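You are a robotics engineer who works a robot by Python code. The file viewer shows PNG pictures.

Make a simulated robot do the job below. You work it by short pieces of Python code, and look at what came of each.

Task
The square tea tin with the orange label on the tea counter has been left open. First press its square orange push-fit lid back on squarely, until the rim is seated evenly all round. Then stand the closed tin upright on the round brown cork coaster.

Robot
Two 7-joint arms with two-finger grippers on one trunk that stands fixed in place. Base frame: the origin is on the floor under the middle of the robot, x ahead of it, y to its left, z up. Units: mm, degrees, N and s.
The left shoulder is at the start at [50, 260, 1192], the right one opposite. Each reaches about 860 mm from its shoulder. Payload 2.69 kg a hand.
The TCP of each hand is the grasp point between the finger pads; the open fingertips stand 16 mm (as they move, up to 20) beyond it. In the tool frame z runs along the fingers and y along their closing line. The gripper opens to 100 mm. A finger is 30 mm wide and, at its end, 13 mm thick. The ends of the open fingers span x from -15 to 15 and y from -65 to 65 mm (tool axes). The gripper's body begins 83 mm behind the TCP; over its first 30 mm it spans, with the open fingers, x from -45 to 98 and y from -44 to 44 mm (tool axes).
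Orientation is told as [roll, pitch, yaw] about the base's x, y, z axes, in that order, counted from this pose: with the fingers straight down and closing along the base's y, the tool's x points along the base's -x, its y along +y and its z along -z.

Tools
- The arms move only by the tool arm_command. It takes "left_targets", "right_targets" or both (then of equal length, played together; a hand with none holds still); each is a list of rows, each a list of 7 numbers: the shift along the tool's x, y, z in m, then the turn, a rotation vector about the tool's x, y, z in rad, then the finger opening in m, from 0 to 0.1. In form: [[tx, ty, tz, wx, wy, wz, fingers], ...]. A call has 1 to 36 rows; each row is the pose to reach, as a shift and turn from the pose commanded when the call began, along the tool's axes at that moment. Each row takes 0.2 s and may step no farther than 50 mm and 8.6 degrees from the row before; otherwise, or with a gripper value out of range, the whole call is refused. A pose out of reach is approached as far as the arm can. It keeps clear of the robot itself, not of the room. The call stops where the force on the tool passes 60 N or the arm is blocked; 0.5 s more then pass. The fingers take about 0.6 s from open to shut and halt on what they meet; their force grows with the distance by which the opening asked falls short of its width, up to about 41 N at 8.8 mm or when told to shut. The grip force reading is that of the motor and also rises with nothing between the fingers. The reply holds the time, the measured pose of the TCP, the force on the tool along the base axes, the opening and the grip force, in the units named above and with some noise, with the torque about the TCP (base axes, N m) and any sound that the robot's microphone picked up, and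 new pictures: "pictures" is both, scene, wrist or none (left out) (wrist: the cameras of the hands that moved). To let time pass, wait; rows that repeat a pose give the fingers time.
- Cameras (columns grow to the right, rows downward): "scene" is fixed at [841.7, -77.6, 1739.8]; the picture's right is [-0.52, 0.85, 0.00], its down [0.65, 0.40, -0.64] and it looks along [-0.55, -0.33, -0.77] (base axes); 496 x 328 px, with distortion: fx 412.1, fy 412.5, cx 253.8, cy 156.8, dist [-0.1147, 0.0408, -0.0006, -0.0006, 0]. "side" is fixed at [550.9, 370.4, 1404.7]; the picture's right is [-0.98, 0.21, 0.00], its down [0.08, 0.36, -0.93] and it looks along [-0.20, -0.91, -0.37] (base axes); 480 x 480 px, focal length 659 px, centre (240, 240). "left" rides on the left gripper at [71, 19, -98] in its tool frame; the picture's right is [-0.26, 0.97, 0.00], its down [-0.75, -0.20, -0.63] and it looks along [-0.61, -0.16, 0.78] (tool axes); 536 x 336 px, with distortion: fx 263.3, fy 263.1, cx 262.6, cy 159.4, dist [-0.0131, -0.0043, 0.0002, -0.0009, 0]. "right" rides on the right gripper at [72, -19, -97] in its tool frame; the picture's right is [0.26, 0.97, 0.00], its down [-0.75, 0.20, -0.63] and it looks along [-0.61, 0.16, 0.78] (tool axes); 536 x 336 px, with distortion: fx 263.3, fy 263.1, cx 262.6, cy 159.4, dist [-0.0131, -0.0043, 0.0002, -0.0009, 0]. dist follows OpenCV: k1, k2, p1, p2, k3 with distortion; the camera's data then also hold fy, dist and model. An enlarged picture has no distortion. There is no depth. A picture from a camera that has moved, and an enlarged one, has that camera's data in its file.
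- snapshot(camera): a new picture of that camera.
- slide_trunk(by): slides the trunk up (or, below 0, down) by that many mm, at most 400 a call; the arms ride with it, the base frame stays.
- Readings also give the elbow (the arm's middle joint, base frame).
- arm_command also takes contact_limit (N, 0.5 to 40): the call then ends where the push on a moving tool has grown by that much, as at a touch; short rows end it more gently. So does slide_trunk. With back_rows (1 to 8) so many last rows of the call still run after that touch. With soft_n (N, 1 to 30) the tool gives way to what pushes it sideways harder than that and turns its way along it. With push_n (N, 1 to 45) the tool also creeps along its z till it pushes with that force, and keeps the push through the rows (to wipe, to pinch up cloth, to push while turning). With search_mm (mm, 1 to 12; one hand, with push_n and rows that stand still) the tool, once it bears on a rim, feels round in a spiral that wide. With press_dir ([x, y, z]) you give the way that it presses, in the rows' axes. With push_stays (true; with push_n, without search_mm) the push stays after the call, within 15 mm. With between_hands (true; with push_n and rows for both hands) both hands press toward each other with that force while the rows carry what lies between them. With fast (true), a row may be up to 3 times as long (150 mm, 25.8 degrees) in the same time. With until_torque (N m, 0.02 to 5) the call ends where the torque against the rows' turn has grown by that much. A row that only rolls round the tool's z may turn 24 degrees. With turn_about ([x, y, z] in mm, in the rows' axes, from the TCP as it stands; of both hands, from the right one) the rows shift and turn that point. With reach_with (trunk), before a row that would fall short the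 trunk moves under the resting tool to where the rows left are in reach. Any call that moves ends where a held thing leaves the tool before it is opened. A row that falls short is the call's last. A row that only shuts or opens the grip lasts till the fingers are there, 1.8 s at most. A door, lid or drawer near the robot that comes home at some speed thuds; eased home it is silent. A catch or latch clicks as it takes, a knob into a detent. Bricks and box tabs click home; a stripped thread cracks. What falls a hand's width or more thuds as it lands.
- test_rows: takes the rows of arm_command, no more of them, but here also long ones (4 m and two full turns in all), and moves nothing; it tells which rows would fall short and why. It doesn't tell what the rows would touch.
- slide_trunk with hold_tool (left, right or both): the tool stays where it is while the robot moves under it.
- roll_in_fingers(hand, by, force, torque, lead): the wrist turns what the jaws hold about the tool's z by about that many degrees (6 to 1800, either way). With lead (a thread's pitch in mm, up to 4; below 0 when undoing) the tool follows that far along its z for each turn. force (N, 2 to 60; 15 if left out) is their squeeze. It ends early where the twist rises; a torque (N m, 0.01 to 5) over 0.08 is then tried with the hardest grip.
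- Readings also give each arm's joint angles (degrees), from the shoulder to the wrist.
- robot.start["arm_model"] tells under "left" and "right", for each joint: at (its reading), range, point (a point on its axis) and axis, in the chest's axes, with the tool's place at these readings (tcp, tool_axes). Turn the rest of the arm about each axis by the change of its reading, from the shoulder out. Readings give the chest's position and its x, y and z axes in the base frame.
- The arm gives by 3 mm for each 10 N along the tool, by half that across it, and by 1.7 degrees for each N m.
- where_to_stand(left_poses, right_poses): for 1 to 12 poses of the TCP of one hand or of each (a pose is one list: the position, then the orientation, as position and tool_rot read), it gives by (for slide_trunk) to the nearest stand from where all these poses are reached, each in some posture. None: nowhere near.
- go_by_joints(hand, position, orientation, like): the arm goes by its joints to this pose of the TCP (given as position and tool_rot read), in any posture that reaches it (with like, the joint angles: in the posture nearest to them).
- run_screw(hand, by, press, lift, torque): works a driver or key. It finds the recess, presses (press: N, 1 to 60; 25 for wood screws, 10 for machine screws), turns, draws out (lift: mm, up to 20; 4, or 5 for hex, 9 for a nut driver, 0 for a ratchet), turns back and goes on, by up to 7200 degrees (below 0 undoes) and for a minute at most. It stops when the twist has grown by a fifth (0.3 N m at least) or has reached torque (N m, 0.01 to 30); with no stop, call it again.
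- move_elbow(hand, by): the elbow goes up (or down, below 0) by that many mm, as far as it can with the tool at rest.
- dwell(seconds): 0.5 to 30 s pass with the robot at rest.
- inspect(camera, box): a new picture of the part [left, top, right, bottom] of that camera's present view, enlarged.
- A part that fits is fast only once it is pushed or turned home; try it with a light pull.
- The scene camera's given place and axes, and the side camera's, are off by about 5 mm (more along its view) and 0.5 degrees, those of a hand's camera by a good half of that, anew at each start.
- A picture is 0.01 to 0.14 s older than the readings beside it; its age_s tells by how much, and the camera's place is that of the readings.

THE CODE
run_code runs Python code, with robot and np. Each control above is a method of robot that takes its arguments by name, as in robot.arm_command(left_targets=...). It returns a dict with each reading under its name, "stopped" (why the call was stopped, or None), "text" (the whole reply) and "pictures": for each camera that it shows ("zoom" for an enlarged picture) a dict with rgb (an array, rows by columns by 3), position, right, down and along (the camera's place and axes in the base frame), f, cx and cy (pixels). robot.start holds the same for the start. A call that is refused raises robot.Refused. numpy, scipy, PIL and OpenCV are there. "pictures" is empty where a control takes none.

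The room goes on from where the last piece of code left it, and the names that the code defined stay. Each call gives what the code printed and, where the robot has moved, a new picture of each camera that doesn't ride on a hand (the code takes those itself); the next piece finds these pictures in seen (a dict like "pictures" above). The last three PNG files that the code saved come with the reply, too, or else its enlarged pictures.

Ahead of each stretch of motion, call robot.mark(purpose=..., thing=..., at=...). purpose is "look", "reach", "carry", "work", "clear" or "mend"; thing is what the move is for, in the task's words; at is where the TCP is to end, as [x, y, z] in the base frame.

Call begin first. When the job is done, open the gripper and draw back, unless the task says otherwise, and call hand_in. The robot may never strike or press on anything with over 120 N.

Request:
begin()

```text
The code runs in /workdir/runs/start0.
time_s: 0.0
left_position: [375.3, -32.0, 1182.8]
left_tool_rot: [-0.1, 0.0, 0.0]
left_contact_force: [0.1, -0.3, 0.3]
left_wrist_torque: [0.0, 0.02, 0.0]
left_gripper_width: 100.2
left_finger_force: 0.1
left_joint angles: [114.2, 7.4, -82.3, 92.5, -65.3, 99.0, -91.3]
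left_elbow: [349.4, 285.1, 1328.3]
right_position: [287.4, -425.4, 1139.7]
right_tool_rot: [0.0, 0.0, 0.0]
right_contact_force: [0.0, 0.3, -1.0]
right_wrist_torque: [-0.01, -0.03, -0.04]
right_gripper_width: 100.1
right_finger_force: 0.0
right_joint angles: [35.6, 106.7, -12.3, 126.8, -64.2, 100.6, -147.7]
right_elbow: [13.4, -575.9, 1278.4]
trunk travel left (down, up): [-250.0, 73.0]
chest position: [-0.6, 0.3, 1192.2]
chest axes: [[1.0, 0.0, 0.0], [0.0, 1.0, 0.0], [0.0, 0.0, 1.0]]
at 0 s; pictures: scene, side
```

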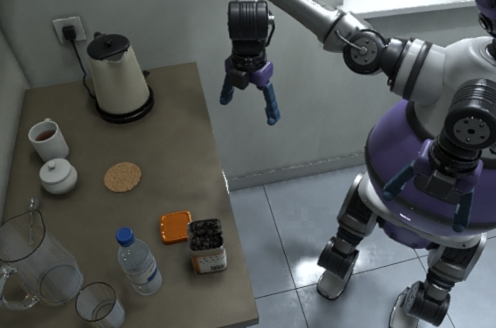

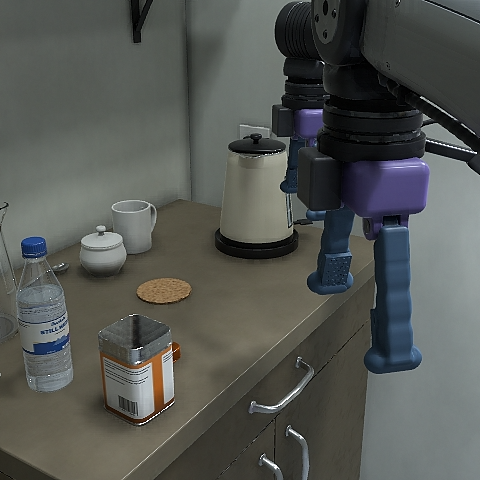

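```python
import numpy as np, cv2
from PIL import Image
print(robot.start.keys())
for k,v in robot.start['pictures'].items():
    print(k,{a:b for a,b in v.items() if a!='rgb'})
z1=robot.inspect(camera='scene',box=[150,195,245,290])
z2=robot.inspect(camera='side',box=[85,300,205,440])
for z in (z1,z2):
    print({a:b for a,b in z['pictures']['zoom'].items() if a!='rgb'}, z['pictures']['zoom']['rgb'].shape)
print(z1['text'])
```

```text
dict_keys(['stopped', 'text', 'time_s', 'left_position', 'left_tool_rot', 'left_contact_force', 'left_wrist_torque', 'left_gripper_width', 'left_finger_force', 'left_joint angles', 'left_elbow', 'right_position', 'right_tool_rot', 'right_contact_force', 'right_wrist_torque', 'right_gripper_width', 'right_finger_force', 'right_joint angles', 'right_elbow', 'trunk travel left (down, up)', 'chest position', 'chest axes', 'pictures', 'arm_model'])
scene {'position': array([ 841.7,  -77.6, 1739.8]), 'right': array([-0.5197,  0.8544,  0.    ]), 'down': array([ 0.6546,  0.3981, -0.6427]), 'along': array([-0.5491, -0.334 , -0.7661]), 'f': 412.1, 'cx': 253.8, 'cy': 156.8, 'fy': 412.5, 'dist': array([-0.1147,  0.0408, -0.0006, -0.0006,  0.    ]), 'model': 'radial', 'age_s': 0.132}
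right {'position': array([ 216.1, -445.7, 1236.8]), 'right': array([-0.2575,  0.9663,  0.    ]), 'down': array([0.7509, 0.2002, 0.6294]), 'along': array([ 0.6082,  0.1621, -0.777 ]), 'f': 263.3, 'cx': 262.6, 'cy': 159.4, 'fy': 263.1, 'dist': array([-0.0131, -0.0043,  0.0002, -0.0009,  0.    ]), 'model': 'radial', 'age_s': 0.13}
left {'position': array([ 303.3,  -11.7, 1280.6]), 'right': array([ 2.572e-01,  9.663e-01, -9.000e-04]), 'down': array([ 0.7512, -0.1993,  0.6294]), 'along': array([ 0.608 , -0.1626, -0.7771]), 'f': 263.3, 'cx': 262.6, 'cy': 159.4, 'fy': 263.1, 'dist': array([-0.0131, -0.0043,  0.0002, -0.0009,  0.    ]), 'model': 'radial', 'age_s': 0.114}
side {'position': array([ 550.9,  370.4, 1404.7]), 'right': array([-0.9771,  0.2127,  0.    ]), 'down': array([ 0.0786,  0.3609, -0.9293]), 'along': array([-0.1977, -0.908 , -0.3693]), 'f': 659.4, 'cx': 240.0, 'cy': 240.0, 'age_s': 0.112}
{'position': array([ 841.7,  -77.6, 1739.8]), 'right': array([-0.5197,  0.8544,  0.    ]), 'down': array([ 0.6546,  0.3981, -0.6427]), 'along': array([-0.5491, -0.334 , -0.7661]), 'f': 1371.9, 'cx': 438.6, 'cy': -127.3, 'age_s': 0.132} (324, 496, 3)
{'position': array([ 550.9,  370.4, 1404.7]), 'right': array([-0.9771,  0.2127,  0.    ]), 'down': array([ 0.0786,  0.3609, -0.9293]), 'along': array([-0.1977, -0.908 , -0.3693]), 'f': 2260.8, 'cx': 565.7, 'cy': -205.7, 'age_s': 0.112} (480, 480, 3)
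3.33 times; it has an f, cx and cy of its own
at 0 s; pictures: 002_zoom.png, 003_zoom.png
```

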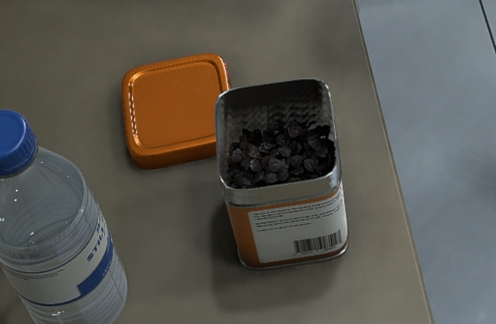

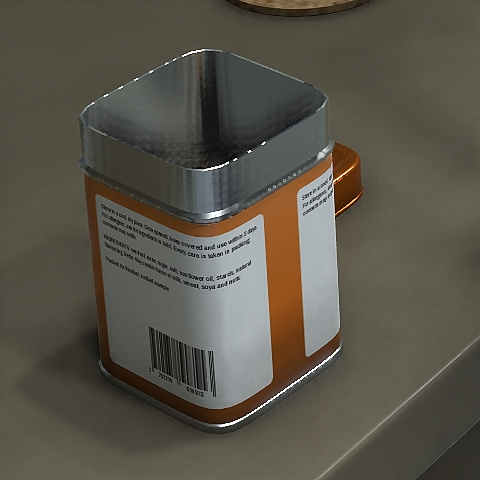

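```python
def save(p,name,s=1):
    im=Image.fromarray(p['rgb'])
    if s!=1: im=im.resize((int(im.width*s),int(im.height*s)),Image.LANCZOS)
    im.save(name)
L0=robot.snapshot(camera='left')['pictures']['left']
R0=robot.snapshot(camera='right')['pictures']['right']
save(L0,'L0.png',2); save(R0,'R0.png',2); save(robot.start['pictures']['scene'],'S0.png',2.5)
```

```text
at 0 s; pictures: L0.png, R0.png, S0.png
```

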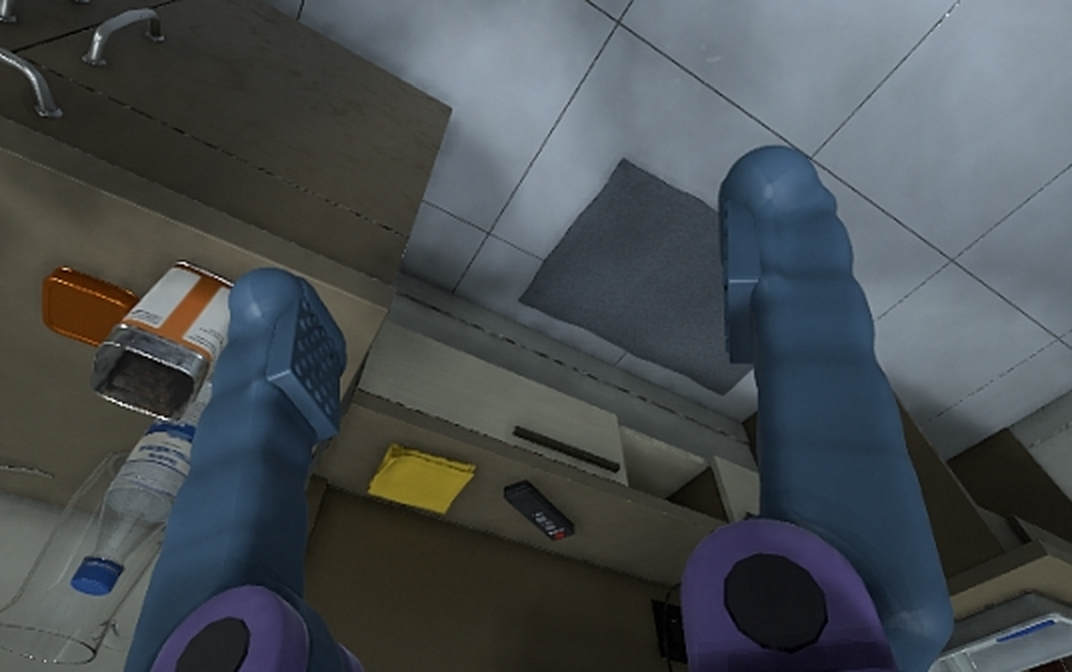

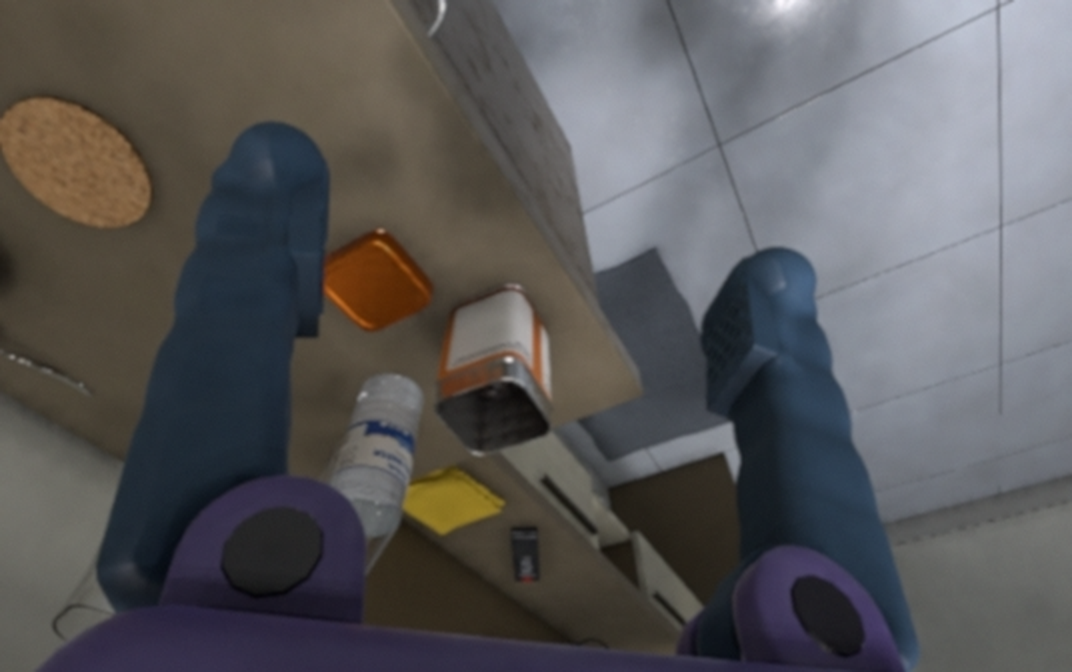

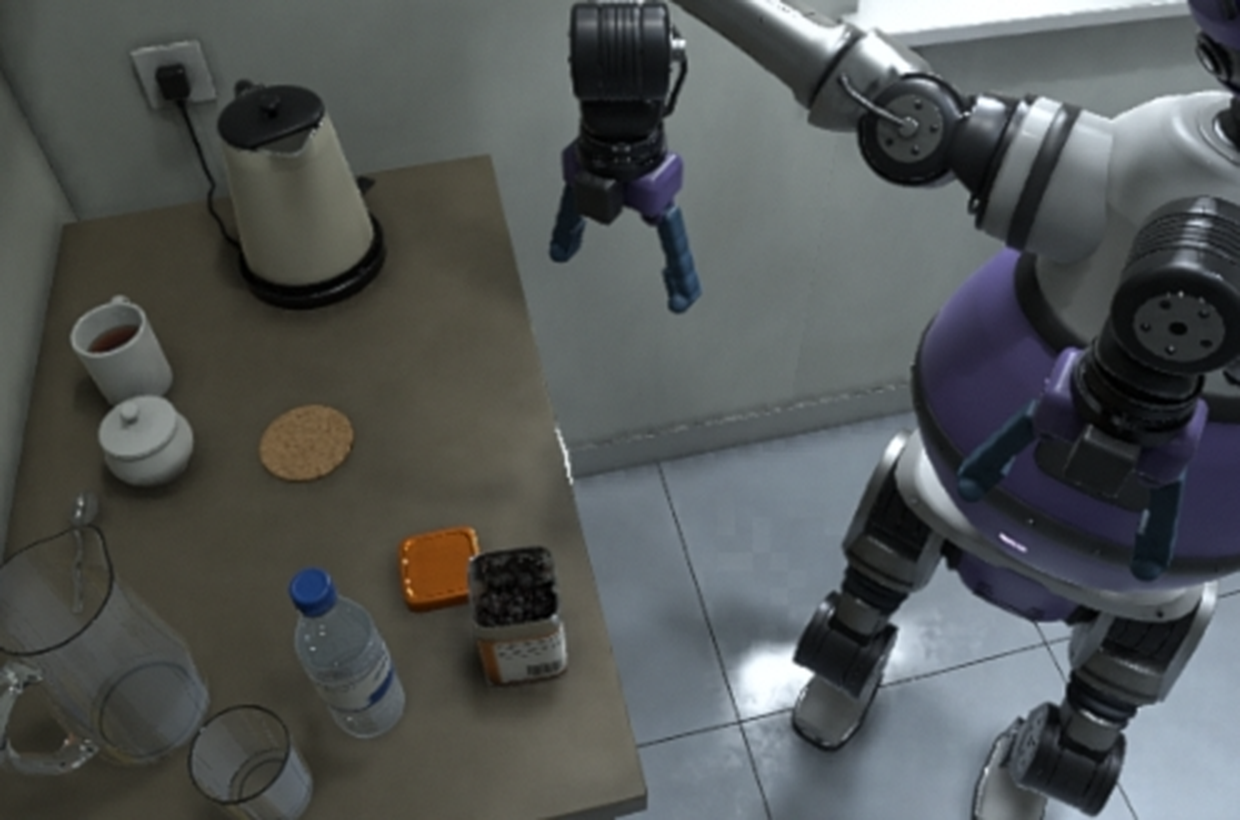

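```python
def zoom(cam,box):
    return robot.inspect(camera=cam,box=box)['pictures']['zoom']
Zs=zoom('scene',[152,205,235,280])
Zs2=zoom('scene',[152,203,235,258])
Zs3=zoom('scene',[165,223,248,278])
Zd=zoom('side',[95,305,185,395])
Zd2=zoom('side',[95,345,185,435])
for z in (Zs,Zs2,Zs3,Zd,Zd2): print({a:b for a,b in z.items() if a in('f','cx','cy')},z['rgb'].shape)
save(Zs2,'a.png',2);save(Zs3,'b.png',2);save(Zd,'c.png',2)
```

```text
{'f': 1736.5, 'cx': 505.7, 'cy': -203.4} (324, 496, 3)
{'f': 2372.5, 'cx': 599.1, 'cy': -266.1} (324, 496, 3)
{'f': 2361.2, 'cx': 522.8, 'cy': -380.4} (324, 496, 3)
{'f': 3516.8, 'cx': 773.3, 'cy': -346.7} (480, 480, 3)
{'f': 3516.8, 'cx': 773.3, 'cy': -560.0} (480, 480, 3)
at 0 s; pictures: a.png, b.png, c.png
```

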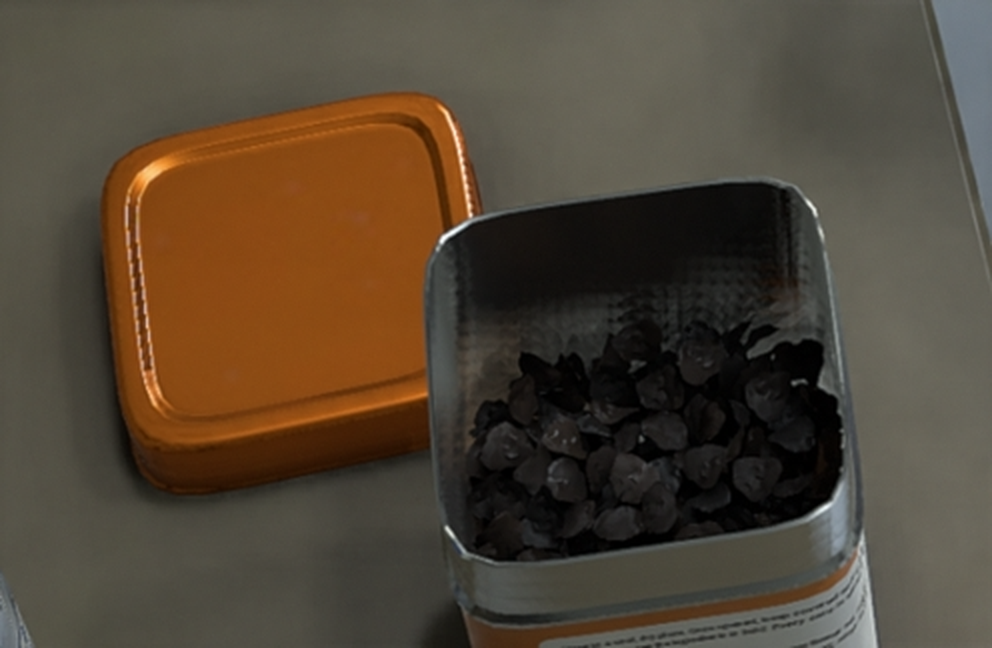

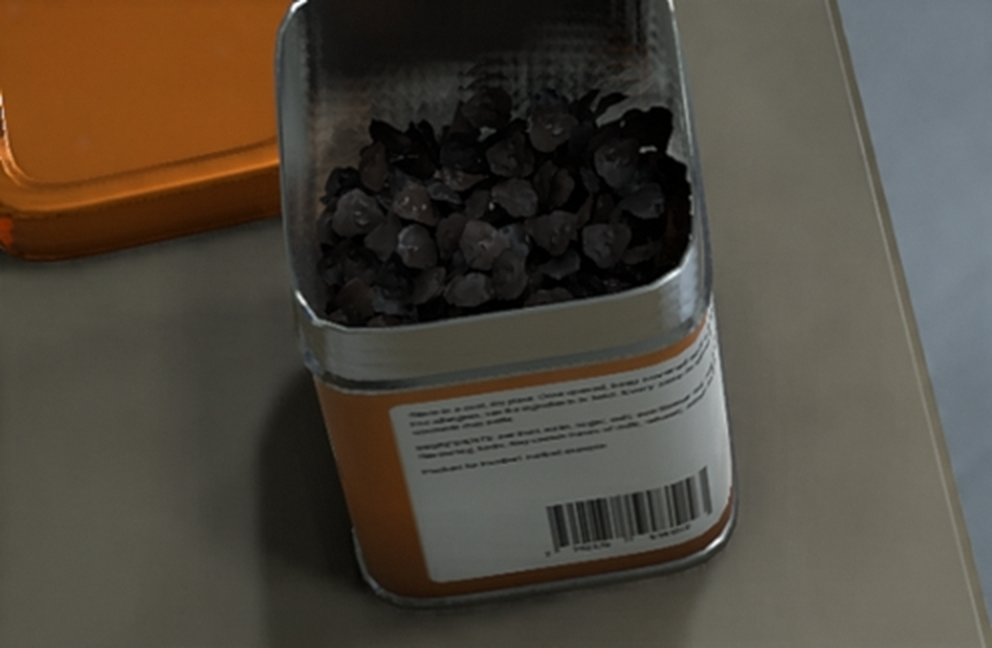

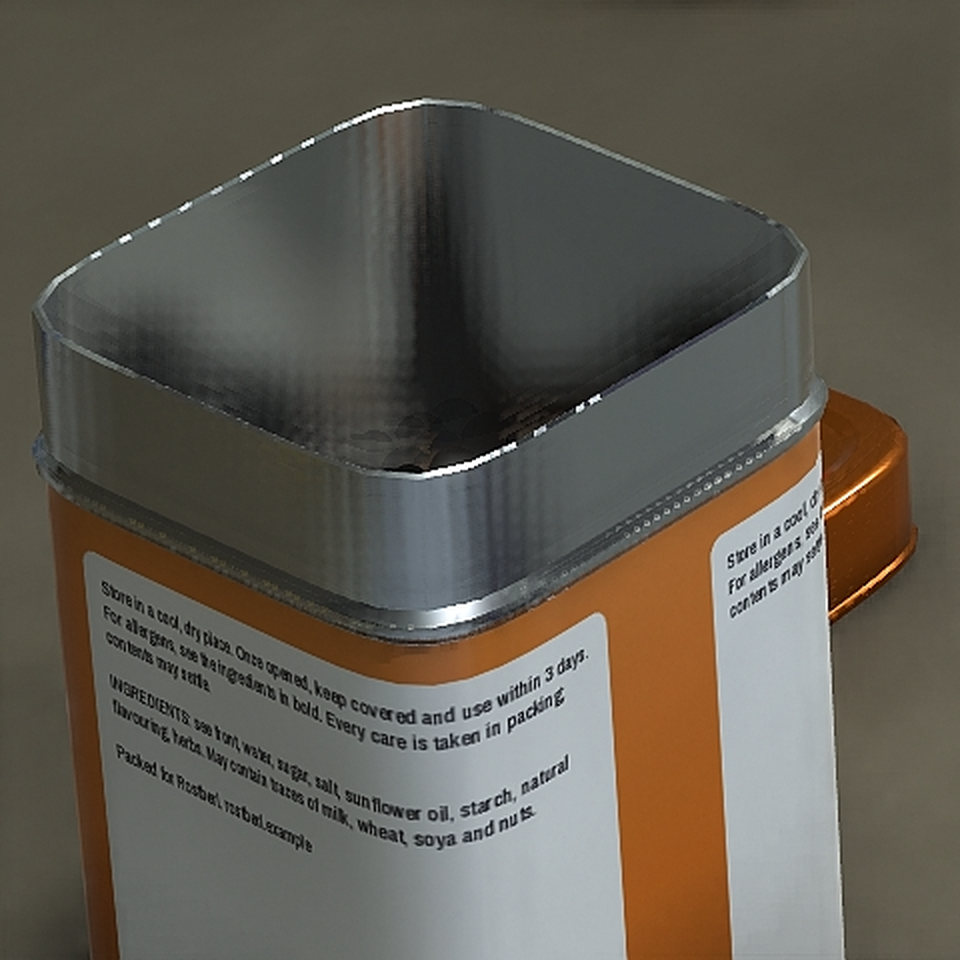

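```python
from scipy.optimize import least_squares
from scipy.spatial.transform import Rotation as Rot
def proj(p,X):
    X=np.atleast_2d(X)-p['position']
    x=X@p['right']/(X@p['along']); y=X@p['down']/(X@p['along'])
    if 'dist' in p and p['dist'] is not None:
        k1,k2,p1,p2,k3=p['dist']; r2=x*x+y*y; g=1+k1*r2+k2*r2**2+k3*r2**3
        x,y=x*g+2*p1*x*y+p2*(r2+2*x*x), y*g+p1*(r2+2*y*y)+2*p2*x*y
    return np.c_[p['f']*x+p['cx'], p.get('fy',p['f'])*y+p['cy']]
def rays(p,uv):
    uv=np.atleast_2d(np.array(uv,float))
    if 'dist' in p and p['dist'] is not None:
        K=np.array([[p['f'],0,p['cx']],[0,p.get('fy',p['f']),p['cy']],[0,0,1]])
        n=cv2.undistortPoints(uv.reshape(-1,1,2),K,np.array(p['dist'],float)).reshape(-1,2)
    else: n=(uv-[p['cx'],p['cy']])/p['f']
    d=n[:,:1]*p['right']+n[:,1:]*p['down']+p['along']
    return d/np.linalg.norm(d,axis=1,keepdims=True)
def onz(p,uv,z):
    d=rays(p,uv); t=(z-p['position'][2])/d[:,2]
    return p['position']+d*t[:,None]
def tri(*obs):
    A=np.zeros((3,3));b=np.zeros(3)
    for p,uv in obs:
        d=rays(p,uv)[0];M=np.eye(3)-np.outer(d,d);A+=M;b+=M@p['position']
    X=np.linalg.solve(A,b)
    return X,[float(np.linalg.norm(np.cross(X-p['position'],rays(p,uv)[0]))) for p,uv in obs]
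def sd(P,cx,cy,yaw,h,r,h2=None):
    c,s=np.cos(np.radians(yaw)),np.sin(np.radians(yaw))
    d=P[:,:2]-[cx,cy]; q=np.abs(np.c_[d[:,0]*c+d[:,1]*s,-d[:,0]*s+d[:,1]*c])-np.array([h-r,(h if h2 is None else h2)-r])
    return np.linalg.norm(np.maximum(q,0),axis=1)+np.minimum(q.max(1),0)-r
def rsq(cx,cy,z,yaw,h,r,n=8):
    pts=[]
    for k,(sx,sy) in enumerate([(1,1),(-1,1),(-1,-1),(1,-1)]):
        for a in np.linspace(0,np.pi/2,n)+k*np.pi/2:
            pts.append([sx*(h-r)+r*np.cos(a),sy*(h-r)+r*np.sin(a)])
    pts=np.array(pts);c,s=np.cos(np.radians(yaw)),np.sin(np.radians(yaw))
    return np.c_[cx+pts[:,0]*c-pts[:,1]*s,cy+pts[:,0]*s+pts[:,1]*c,np.full(len(pts),z)]
rimA=np.array([(425,275),(430,255),(443,234),(480,215),(600,197),(740,179),(775,180),(805,196),(820,220),(835,330),(849,450),(848,480),(835,505),(810,522),(700,540),(560,560),(500,565),(465,556),(445,530),(435,420),(428,330)])/2
rimC=np.array([(34,312),(45,288),(75,266),(200,200),(340,124),(385,106),(430,98),(480,104),(520,117),(650,166),(760,212),(790,230),(807,252),(800,272),(775,292),(680,352),(545,433),(490,461),(445,475),(400,477),(355,470),(300,447),(180,393),(70,345),(45,330)])/2
S0=robot.start['pictures']['scene'];D0=robot.start['pictures']['side']
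print('coaster',tri((S0,(122.8,177)),(D0,(164,290))))
print('rim c',tri((Zs2,(637/2,372/2)),(Zd,(420/2,282/2))))
def f(x):
    return np.r_[sd(onz(Zs2,rimA,x[2]),x[0],x[1],x[3],x[4],x[5]),sd(onz(Zd,rimC,x[2]),x[0],x[1],x[3],x[4],x[5])]
X0=tri((Zs2,(637/2,372/2)),(Zd,(420/2,282/2)))[0]
r=least_squares(f,[*X0,30,35,10]);print(r.x,np.std(r.fun))
for p,pts in((Zs2,rimA),(Zd,rimC)):
    z=r.x[2]
    q=least_squares(lambda x:sd(onz(p,pts,z),*x),[r.x[0],r.x[1],r.x[3],35,10,35]);print(q.x,np.std(q.fun))
print(tri((S0,(122.8,177)),(R0,(75/2,162/2))),tri((D0,(164,290)),(R0,(75/2,162/2))))
```

```text
coaster (array([ 458.56781776, -718.71681607,  873.5745358 ]), [3.429676163562887, 3.4296761635629496])
rim c (array([ 528.08609421, -385.87329737,  980.45806919]), [3.329013305102532, 3.3290133051025546])
[ 527.65480898 -385.85402681  982.3227348    40.98534678   36.44183504
   12.82597005] 2.5174881823258604
[ 531.61332243 -384.77164758   40.28590941   36.00588042   12.21996006
   36.22693115] 0.18254411591014716
[ 524.61892276 -386.54935787   41.28696173   36.39695139   13.13921889
   36.42753614] 0.2311383071497398
(array([ 453.7049676 , -732.80583956,  855.36775165]), [1.9953051924589642, 1.9953051924591454]) (array([ 451.96399787, -730.81652223,  866.13415036]), [4.076605377260964, 4.076605377261055])
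at 0 s; pictures: none, as the robot has not moved
```

```python
Zg=zoom('side',[285,130,455,390])
Zg2=zoom('scene',[200,50,300,135])
Zg3=zoom('scene',[370,130,496,240])
save(Zg,'a.png',2);save(Zg2,'b.png',2);save(Zg3,'c.png',2)
st=robot.start
for nm,Z in(('side',Zg),('sc',Zg2),('sc3',Zg3)):
    for h in('left','right'):
        P=np.array(st[h+'_position'])
        print(nm,h,(proj(Z,[P,P+[0,50,0],P+[0,-50,0],P+[0,57,-16],P+[0,-57,-16]])*2).round().tolist())
print(robot.start['arm_model']['right'])
```

```text
side left [[508.0, 645.0], [613.0, 770.0], [422.0, 541.0], [621.0, 867.0], [407.0, 593.0]]
side right [[320.0, 234.0], [365.0, 278.0], [280.0, 195.0], [369.0, 329.0], [273.0, 230.0]]
sc left [[1837.0, 1144.0], [2075.0, 1247.0], [1610.0, 1045.0], [2080.0, 1302.0], [1561.0, 1073.0]]
sc right [[492.0, 404.0], [646.0, 468.0], [345.0, 343.0], [666.0, 519.0], [327.0, 376.0]]
sc3 left [[431.0, 404.0], [609.0, 482.0], [261.0, 330.0], [613.0, 523.0], [224.0, 352.0]]
sc3 right [[-576.0, -150.0], [-462.0, -102.0], [-687.0, -196.0], [-447.0, -64.0], [-700.0, -171.0]]
{'at': [35.62, 106.66, -12.29, 126.78, -64.21, 100.56, -147.74], 'range': [[-66.0, 170.0], [-23.0, 147.0], [-147.0, 147.0], [2.0, 144.0], [-164.0, 164.0], [-115.0, 115.0], [-172.0, 172.0]], 'point': [[50.0, -191.4, 0.0], [50.0, -260.0, 0.0], [33.5, -354.8, 23.1], [13.2, -577.4, 85.0], [106.5, -539.7, 112.3], [287.4, -425.5, 152.2], [287.4, -425.5, 97.2]], 'axis': [[0.0, -1.0, 0.0], [-0.8129, 0.0, -0.5823], [-0.167, -0.958, 0.2331], [-0.372, 0.2801, 0.8849], [0.8313, 0.5248, 0.1833], [-0.5338, 0.8456, -0.0004], [0.0002, -0.0003, -1.0]], 'slides': [False, False, False, False, False, False, False], 'tcp': [287.5, -425.6, -52.8], 'tool_axes': [[-1.0, 0.0, -0.0002], [0.0, 1.0, -0.0003], [0.0002, -0.0003, -1.0]]}
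at 0 s; pictures: a.png, b.png, c.png
```

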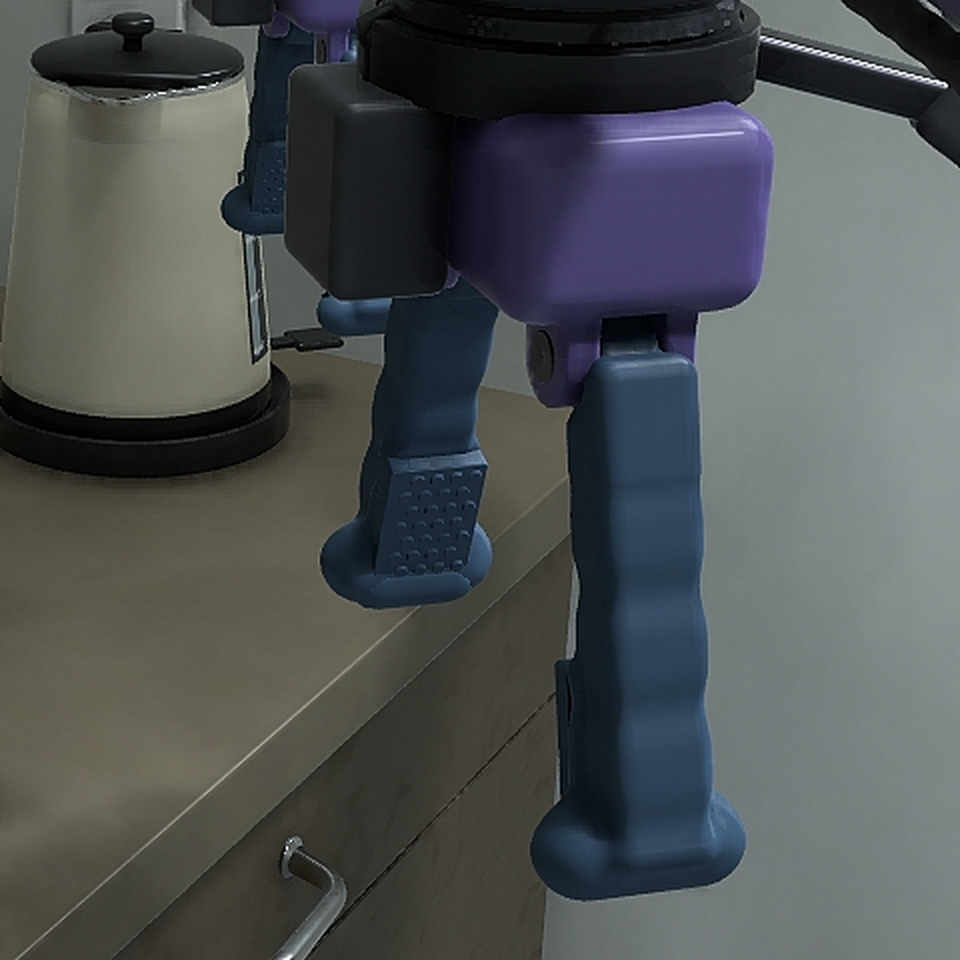

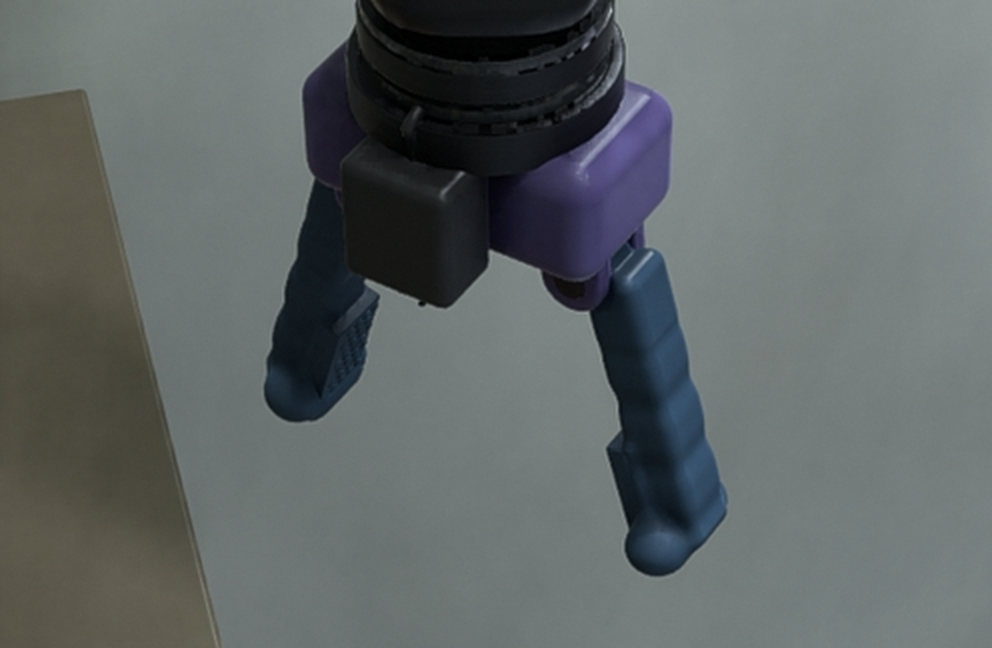

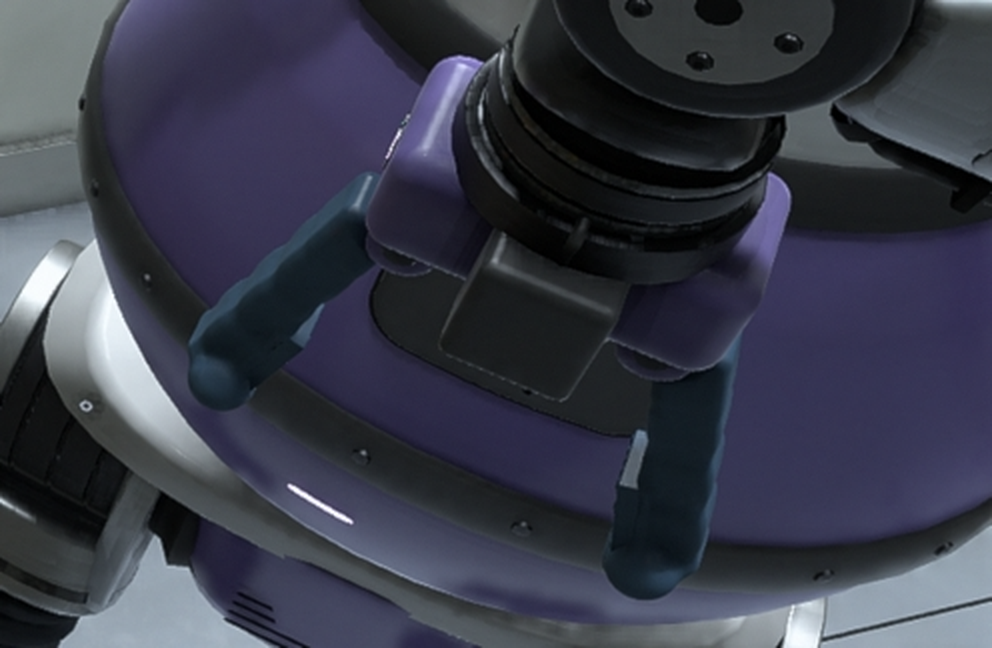

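```python
Zr=zoom('right',[150,105,300,235])
Zl=zoom('left',[10,120,150,220])
Zr2=zoom('right',[0,30,180,135])
save(Zr,'a.png',2);save(Zl,'b.png',2);save(Zr2,'c.png',2)
```

```text
at 0 s; pictures: a.png, b.png, c.png
```

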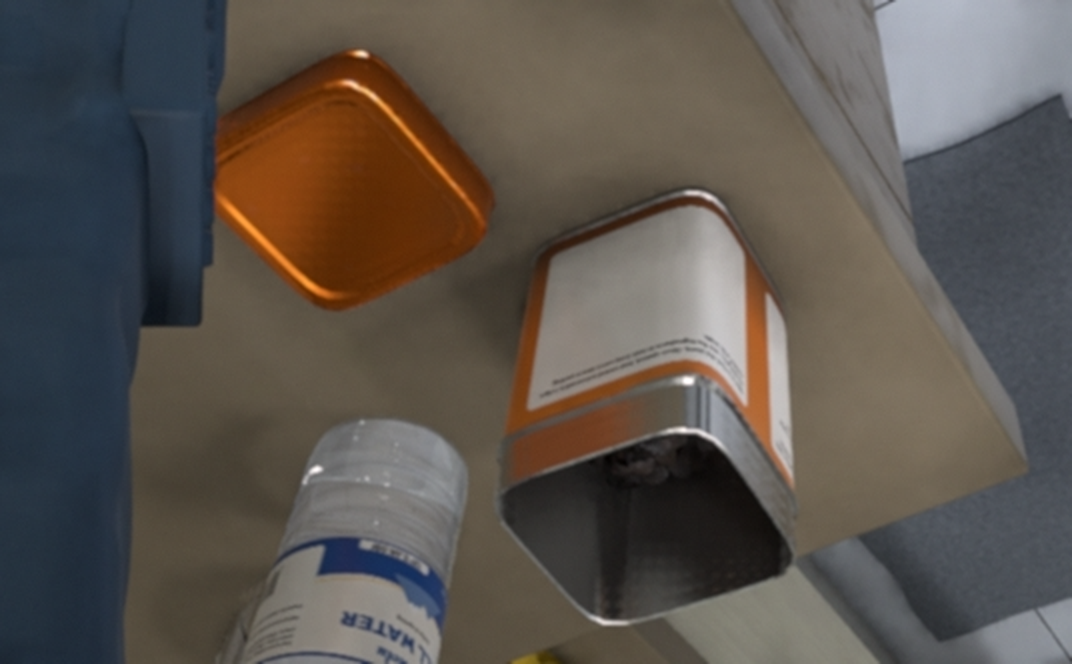

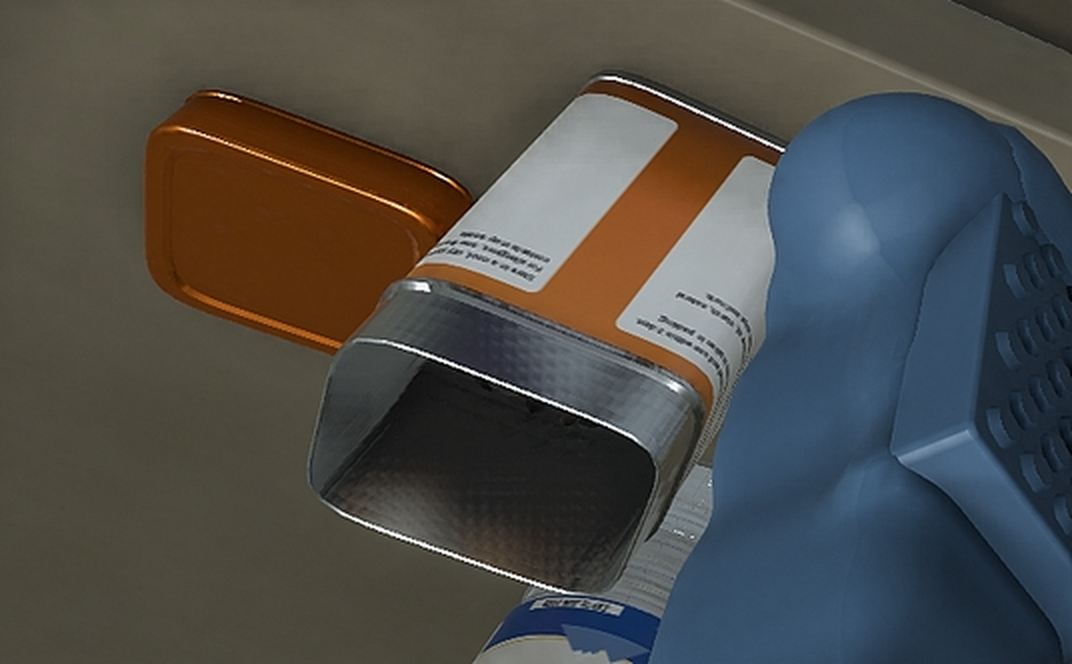

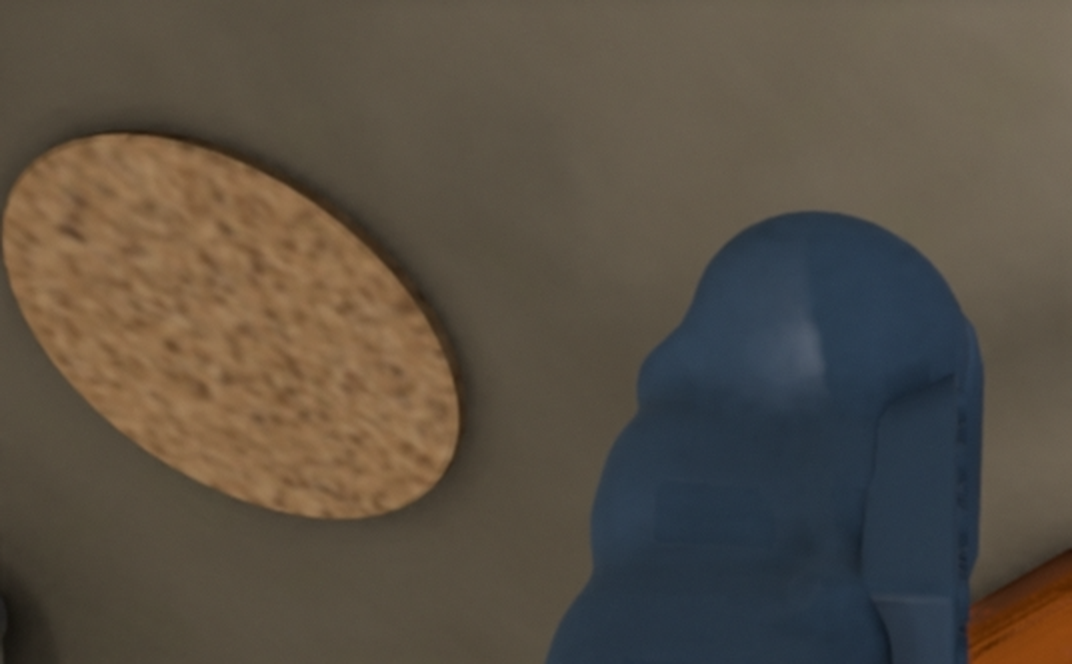

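```python
Zc1=zoom('scene',[82,150,165,205])
Zc2=zoom('side',[124,250,204,330])
save(Zc1,'a.png',2);save(Zc2,'b.png',2);save(Zd2,'c.png',2)
```

```text
at 0 s; pictures: a.png, b.png, c.png
```

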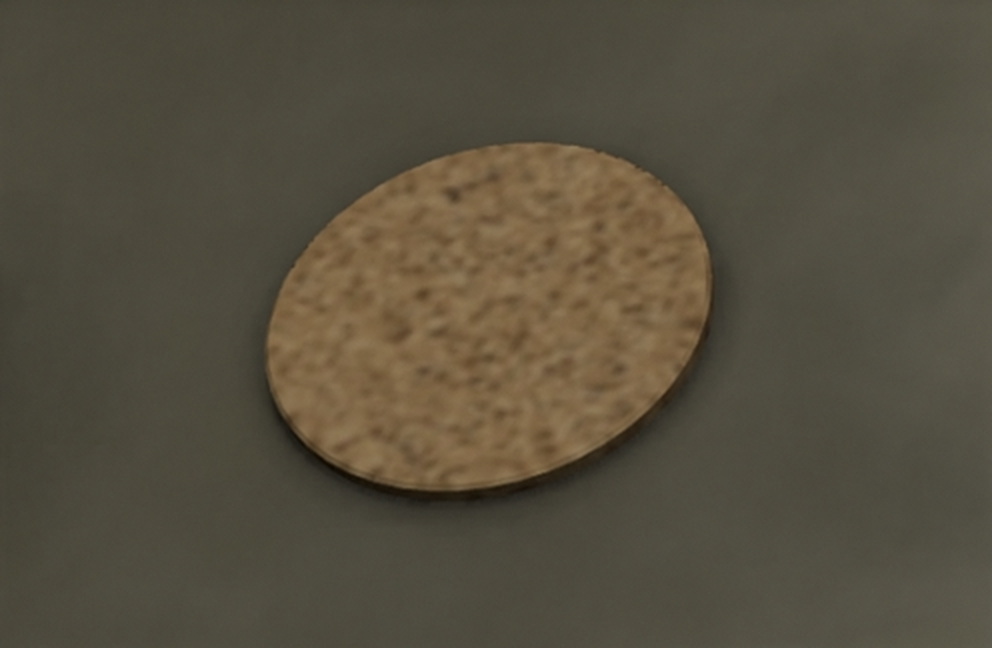

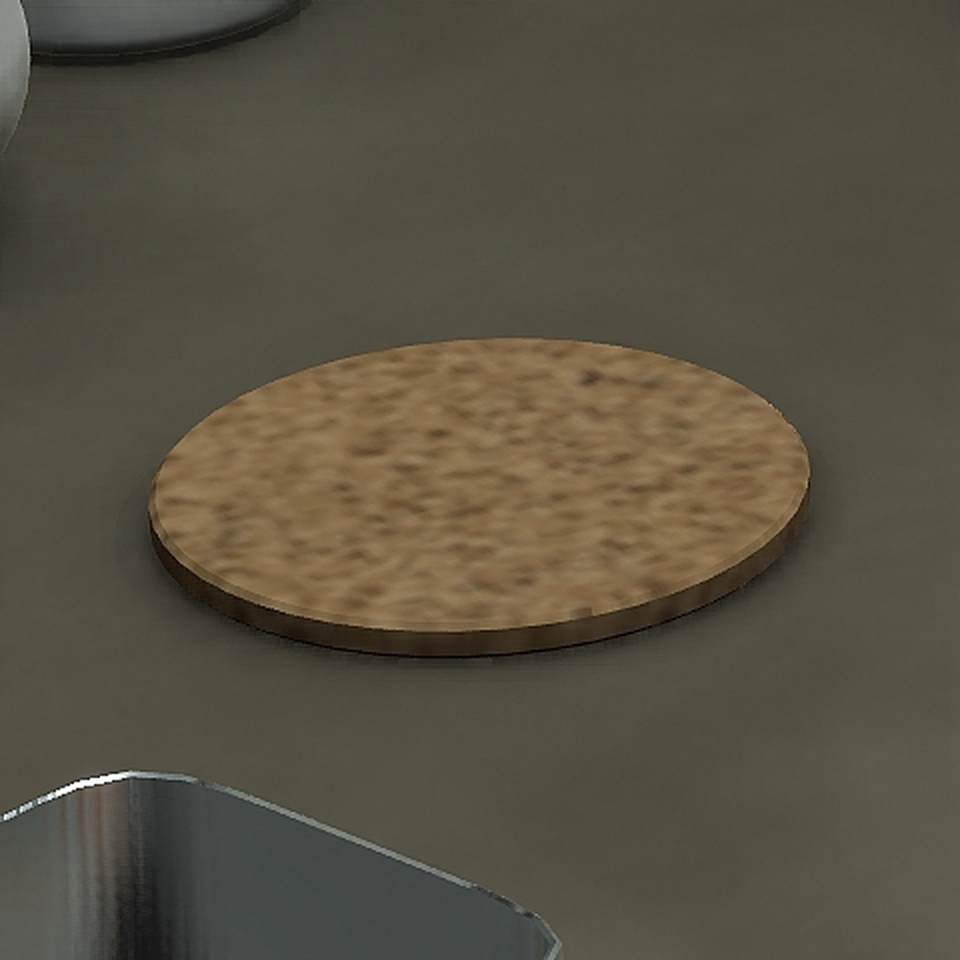

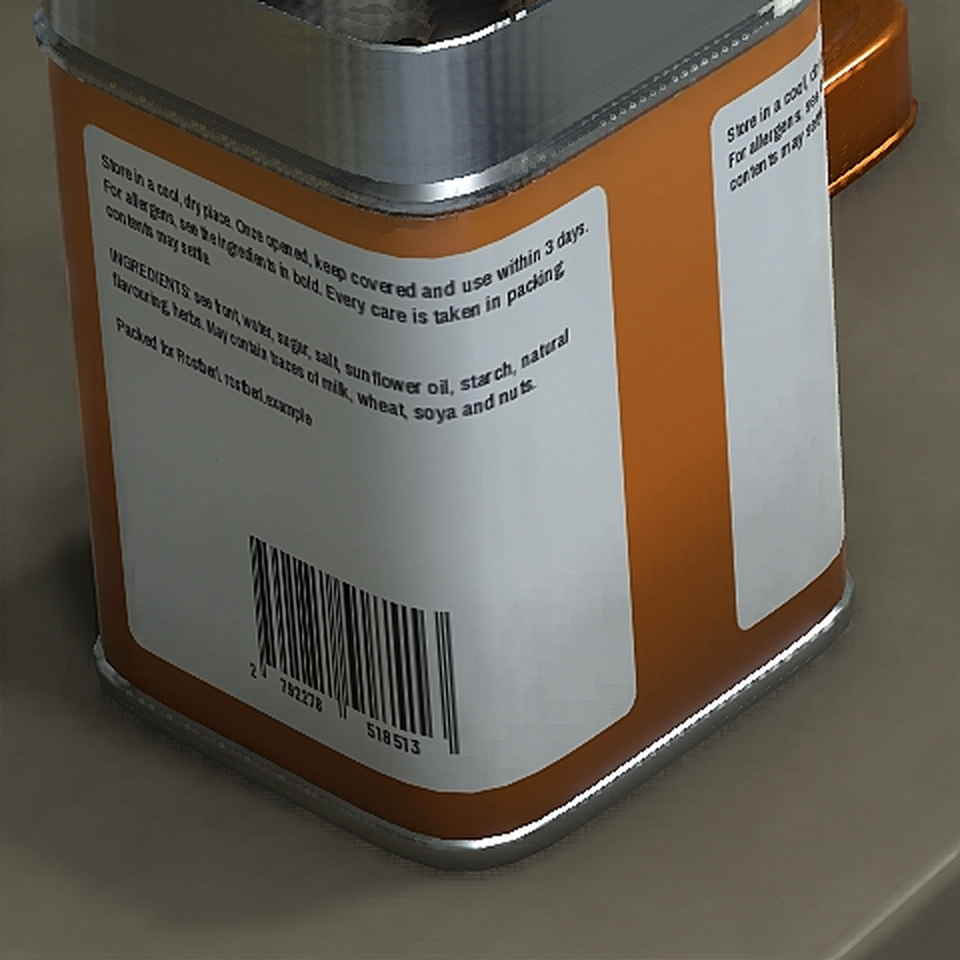

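```python
R_DOWN=np.array([[-1,0,0],[0,1,0],[0,0,-1.]])
def toolR(rpy): return Rot.from_euler('xyz',rpy,degrees=True).as_matrix()@R_DOWN
def corr(p,e):
    # e: shift (cam axes, mm), turn (cam axes, deg)
    q=dict(p);M=np.c_[p['right'],p['down'],p['along']]
    M2=M@Rot.from_rotvec(np.radians(e[3:6])).as_matrix()
    q['position']=p['position']+M@e[:3];q['right'],q['down'],q['along']=M2.T
    return q
A=lambda *a:np.array(a,float)/2
OB={
'rim':[('scene',Zs2,rimA),('side',Zd,rimC),
 ('right',Zr,A((500,500),(503,492),(560,466),(670,433),(692,429),(715,437),(755,492),(791,548),(792,562),(780,574),(700,599),(625,623),(603,624),(588,615),(545,570),(505,522))),
 ('left',Zl,A((329,366),(340,348),(358,338),(385,339),(500,381),(620,427),(645,441),(656,462),(655,485),(640,530),(620,580),(600,594),(570,591),(450,552),(340,512),(318,497),(307,475),(315,425)))],
'foot':[('side',Zd2,A((97,680),(120,705),(250,783),(390,857),(450,871),(510,864),(560,838),(700,741),(830,645),(852,615))),
 ('scene',Zs3,A((357,565),(378,595),(410,607),(460,606),(580,588),(690,570),(722,553),(738,520))),
 ('right',Zr,A((535,255),(560,238),(620,212),(680,190),(700,188),(720,198),(750,245),(783,300))),
 ('left',Zl,A((585,85),(600,73),(620,71),(700,105),(785,143)))],
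'coaster':[('scene',Zc1,A((266,350),(275,305),(300,260),(350,207),(420,165),(480,147),(535,141),(600,152),(660,182),(698,225),(711,275),(700,325),(665,380),(610,432),(540,472),(450,490),(380,482),(320,455),(280,405))),
 ('side',Zc2,A((149,505),(165,460),(220,412),(300,373),(400,347),(510,337),(620,346),(710,371),(780,411),(810,465),(795,510),(740,560),(660,598),(560,623),(440,632),(330,623),(240,598),(180,560))),
 ('right',Zr2,A((2,235),(12,190),(50,150),(110,133),(180,139),(250,165),(320,208),(390,270),(440,340),(459,405),(450,460),(410,503),(345,519),(270,508),(190,475),(110,420),(50,355),(15,295)))],
'coasterb':[('side',Zc2,A((240,622),(330,648),(440,657),(560,648),(660,623),(740,585)))],
'lidtop':[('scene',Zs2,A((101,205),(107,175),(128,153),(170,136),(270,113),(370,95),(415,92),(442,103),(460,130),(108,300))),
 ('left',Zl,A((145,200),(147,262),(160,287),(200,310),(270,334),(330,353))),
 ('right',Zr,A((218,208),(265,255),(310,300),(335,310),(360,303),(420,274),(470,248))),
 ('side',Zd,A((835,390),(870,402),(895,420)))],
'lidbot':[('scene',Zs2,A((145,478),(175,493),(215,490),(320,469),(425,449))),
 ('left',Zl,A((190,95),(210,90),(240,96),(330,127),(430,167),(465,186))),
 ('right',Zr,A((225,115),(280,85),(335,55),(355,50),(375,56),(430,116),(485,180))),
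 ('side',Zd,A((835,618),(880,588),(910,562)))]}
def pose(r,h): return np.array(r[h+'_position'],float),toolR(r[h+'_tool_rot'])
PL,PR=pose(st,'left'),pose(st,'right')
TIP=[('side',Zg,PL,1,A((531,853),(540,880),(560,895),(590,900),(650,895),(715,885),(738,868),(746,840),(738,815),(540,820))),
('side',Zg,PL,-1,A((320,560),(328,585),(350,602),(380,608),(430,604),(470,596),(487,578),(492,555),(330,535))),
('side',Zg,PR,-1,A((221,208),(228,225),(250,233),(280,231),(228,192))),
('side',Zg,PR,1,A((316,312),(323,328),(345,335),(380,332))),
('scene',Zg2,PR,1,A((625,545),(632,565),(657,576),(680,568),(705,542),(725,515),(727,500))),
('scene',Zg2,PR,-1,A((264,388),(272,410),(297,421),(320,416),(345,392),(362,368))),
('scene',Zg3,PL,-1,A((188,365),(195,395),(222,410),(245,400))),
('scene',Zg3,PL,1,A((604,565),(615,590),(642,600),(670,592),(695,565))),
('right',Zr2,PR,-1,A((690,305),(705,268),(740,232),(780,215),(815,211),(860,218),(910,245),(950,288))),
('right',R0,PR,1,A((757,250),(780,247),(803,254),(815,275))),
('left',Zl,PL,-1,A((770,195),(785,150),(820,115),(860,98),(900,92),(945,99),(990,122))),
('left',L0,PL,1,A((720,185),(735,160),(770,145),(800,152),(820,180)))]
def capres(p,uv,P,s,cp):
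    y,z,hl,rad=cp
    d=rays(p,uv);ts=np.linspace(-hl,hl,41)
    C=P[0]+(P[1]@np.c_[ts,np.full(41,s*y),np.full(41,z)].T).T-p['position']
    return np.linalg.norm(np.cross(d[:,None,:],C[None]),axis=2).min(1)-rad
CAMS=['scene','side','right','left']
names=['tx','ty','tyaw','zrim','hrim','rrim','zt','hfoot','rfoot','cx','cy','cz','cr','lx','ly','lyaw','lz','hl','rl','capy','capz','caphl','capr']
x0=np.r_[np.zeros(24),528,-386,41,980,36,12,868,37,13,455,-725,872,48,480,-480,35,885,38,14,58.5,9.5,8.5,6.5]
def unpack(x):
    return {c:x[6*i:6*i+6] for i,c in enumerate(CAMS)},dict(zip(names,x[24:]))
def res(x,det=False):
    E,v=unpack(x);o=[];lab=[]
    for k,l in OB.items():
        for c,p,uv in l:
            q=corr(p,E[c])
            if k=='rim': r=sd(onz(q,uv,v['zrim']),v['tx'],v['ty'],v['tyaw'],v['hrim'],v['rrim'])
            if k=='foot': r=sd(onz(q,uv,v['zt']+0.7),v['tx'],v['ty'],v['tyaw'],v['hfoot'],v['rfoot'])
            if k=='coaster': r=np.linalg.norm(onz(q,uv,v['cz'])[:,:2]-[v['cx'],v['cy']],axis=1)-v['cr']
            if k=='coasterb': r=np.linalg.norm(onz(q,uv,v['zt'])[:,:2]-[v['cx'],v['cy']],axis=1)-v['cr']
            if k=='lidtop': r=sd(onz(q,uv,v['lz']),v['lx'],v['ly'],v['lyaw'],v['hl']-0.5,v['rl']-0.5)
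            if k=='lidbot': r=sd(onz(q,uv,v['zt']+0.3),v['lx'],v['ly'],v['lyaw'],v['hl']+0.5,v['rl']+0.5)
            o.append(r/0.6);lab.append((k,c))
    for c,p,P,s,uv in TIP:
        o.append(capres(corr(p,E[c]),uv,P,s,[v['capy'],v['capz'],v['caphl'],v['capr']])/0.8);lab.append(('tip',c))
    for c in CAMS:
        sg=np.array([4,4,7,.4,.4,.4]) if c in('scene','side') else np.array([2,2,3,.25,.25,.25])
        o.append(E[c]/sg);lab.append(('prior',c))
    o.append(np.array([(v['capy']+v['capr']-65)/0.7,(v['capz']+v['capr']-16)/0.7,(v['caphl']+v['capr']-15)/0.5]));lab.append(('cap',''))
    if det:
        for l,r in zip(lab,o): print(l,np.round(np.sqrt(np.mean(r**2)),2),end='; ')
    return np.concatenate(o)
sol=least_squares(res,x0,loss='soft_l1')
E,V=unpack(sol.x);res(sol.x,True)
cov=np.linalg.inv(sol.jac.T@sol.jac);sg=np.sqrt(np.diag(cov))
print();print({k:e.round(2).tolist() for k,e in E.items()})
print({k:(round(float(v),1),round(float(s),1)) for (k,v),s in zip(V.items(),sg[24:])})
```

```text
('rim', 'scene') 0.42; ('rim', 'side') 0.49; ('rim', 'right') 1.32; ('rim', 'left') 0.81; ('foot', 'side') 0.87; ('foot', 'scene') 0.7; ('foot', 'right') 0.58; ('foot', 'left') 0.64; ('coaster', 'scene') 1.17; ('coaster', 'side') 0.83; ('coaster', 'right') 0.48; ('coasterb', 'side') 0.51; ('lidtop', 'scene') 0.61; ('lidtop', 'left') 0.61; ('lidtop', 'right') 1.53; ('lidtop', 'side') 0.63; ('lidbot', 'scene') 0.5; ('lidbot', 'left') 0.96; ('lidbot', 'right') 0.66; ('lidbot', 'side') 0.5; ('tip', 'side') 0.61; ('tip', 'side') 0.71; ('tip', 'side') 0.71; ('tip', 'side') 0.84; ('tip', 'scene') 0.31; ('tip', 'scene') 0.49; ('tip', 'scene') 0.66; ('tip', 'scene') 1.23; ('tip', 'right') 0.23; ('tip', 'right') 0.62; ('tip', 'left') 0.24; ('tip', 'left') 0.25; ('prior', 'scene') 0.81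; ('prior', 'side') 0.49; ('prior', 'right') 1.19; ('prior', 'left') 0.54; ('cap', '') 5.75; 
{'scene': [3.36, -2.57, 9.64, 0.3, -0.21, -0.1], 'side': [0.39, -1.91, 7.34, -0.08, 0.02, 0.12], 'right': [-1.07, 5.22, -1.45, -0.24, 0.07, 0.11], 'left': [2.23, 0.87, 0.97, 0.09, 0.06, 0.0]}
{'tx': (522.9, 0.5), 'ty': (-388.7, 0.6), 'tyaw': (40.7, 0.3), 'zrim': (983.2, 1.0), 'hrim': (36.0, 0.1), 'rrim': (12.8, 0.6), 'zt': (870.3, 1.2), 'hfoot': (36.9, 0.3), 'rfoot': (12.6, 0.9), 'cx': (453.6, 0.6), 'cy': (-722.9, 1.3), 'cz': (874.7, 1.3), 'cr': (49.9, 0.1), 'lx': (500.8, 0.6), 'ly': (-501.5, 0.8), 'lyaw': (44.9, 0.4), 'lz': (887.2, 1.2), 'hl': (37.7, 0.2), 'rl': (13.5, 0.7), 'capy': (59.4, 0.3), 'capz': (6.6, 0.8), 'caphl': (9.3, 0.5), 'capr': (9.7, 0.3)}
at 0 s; pictures: none, as the robot has not moved
```

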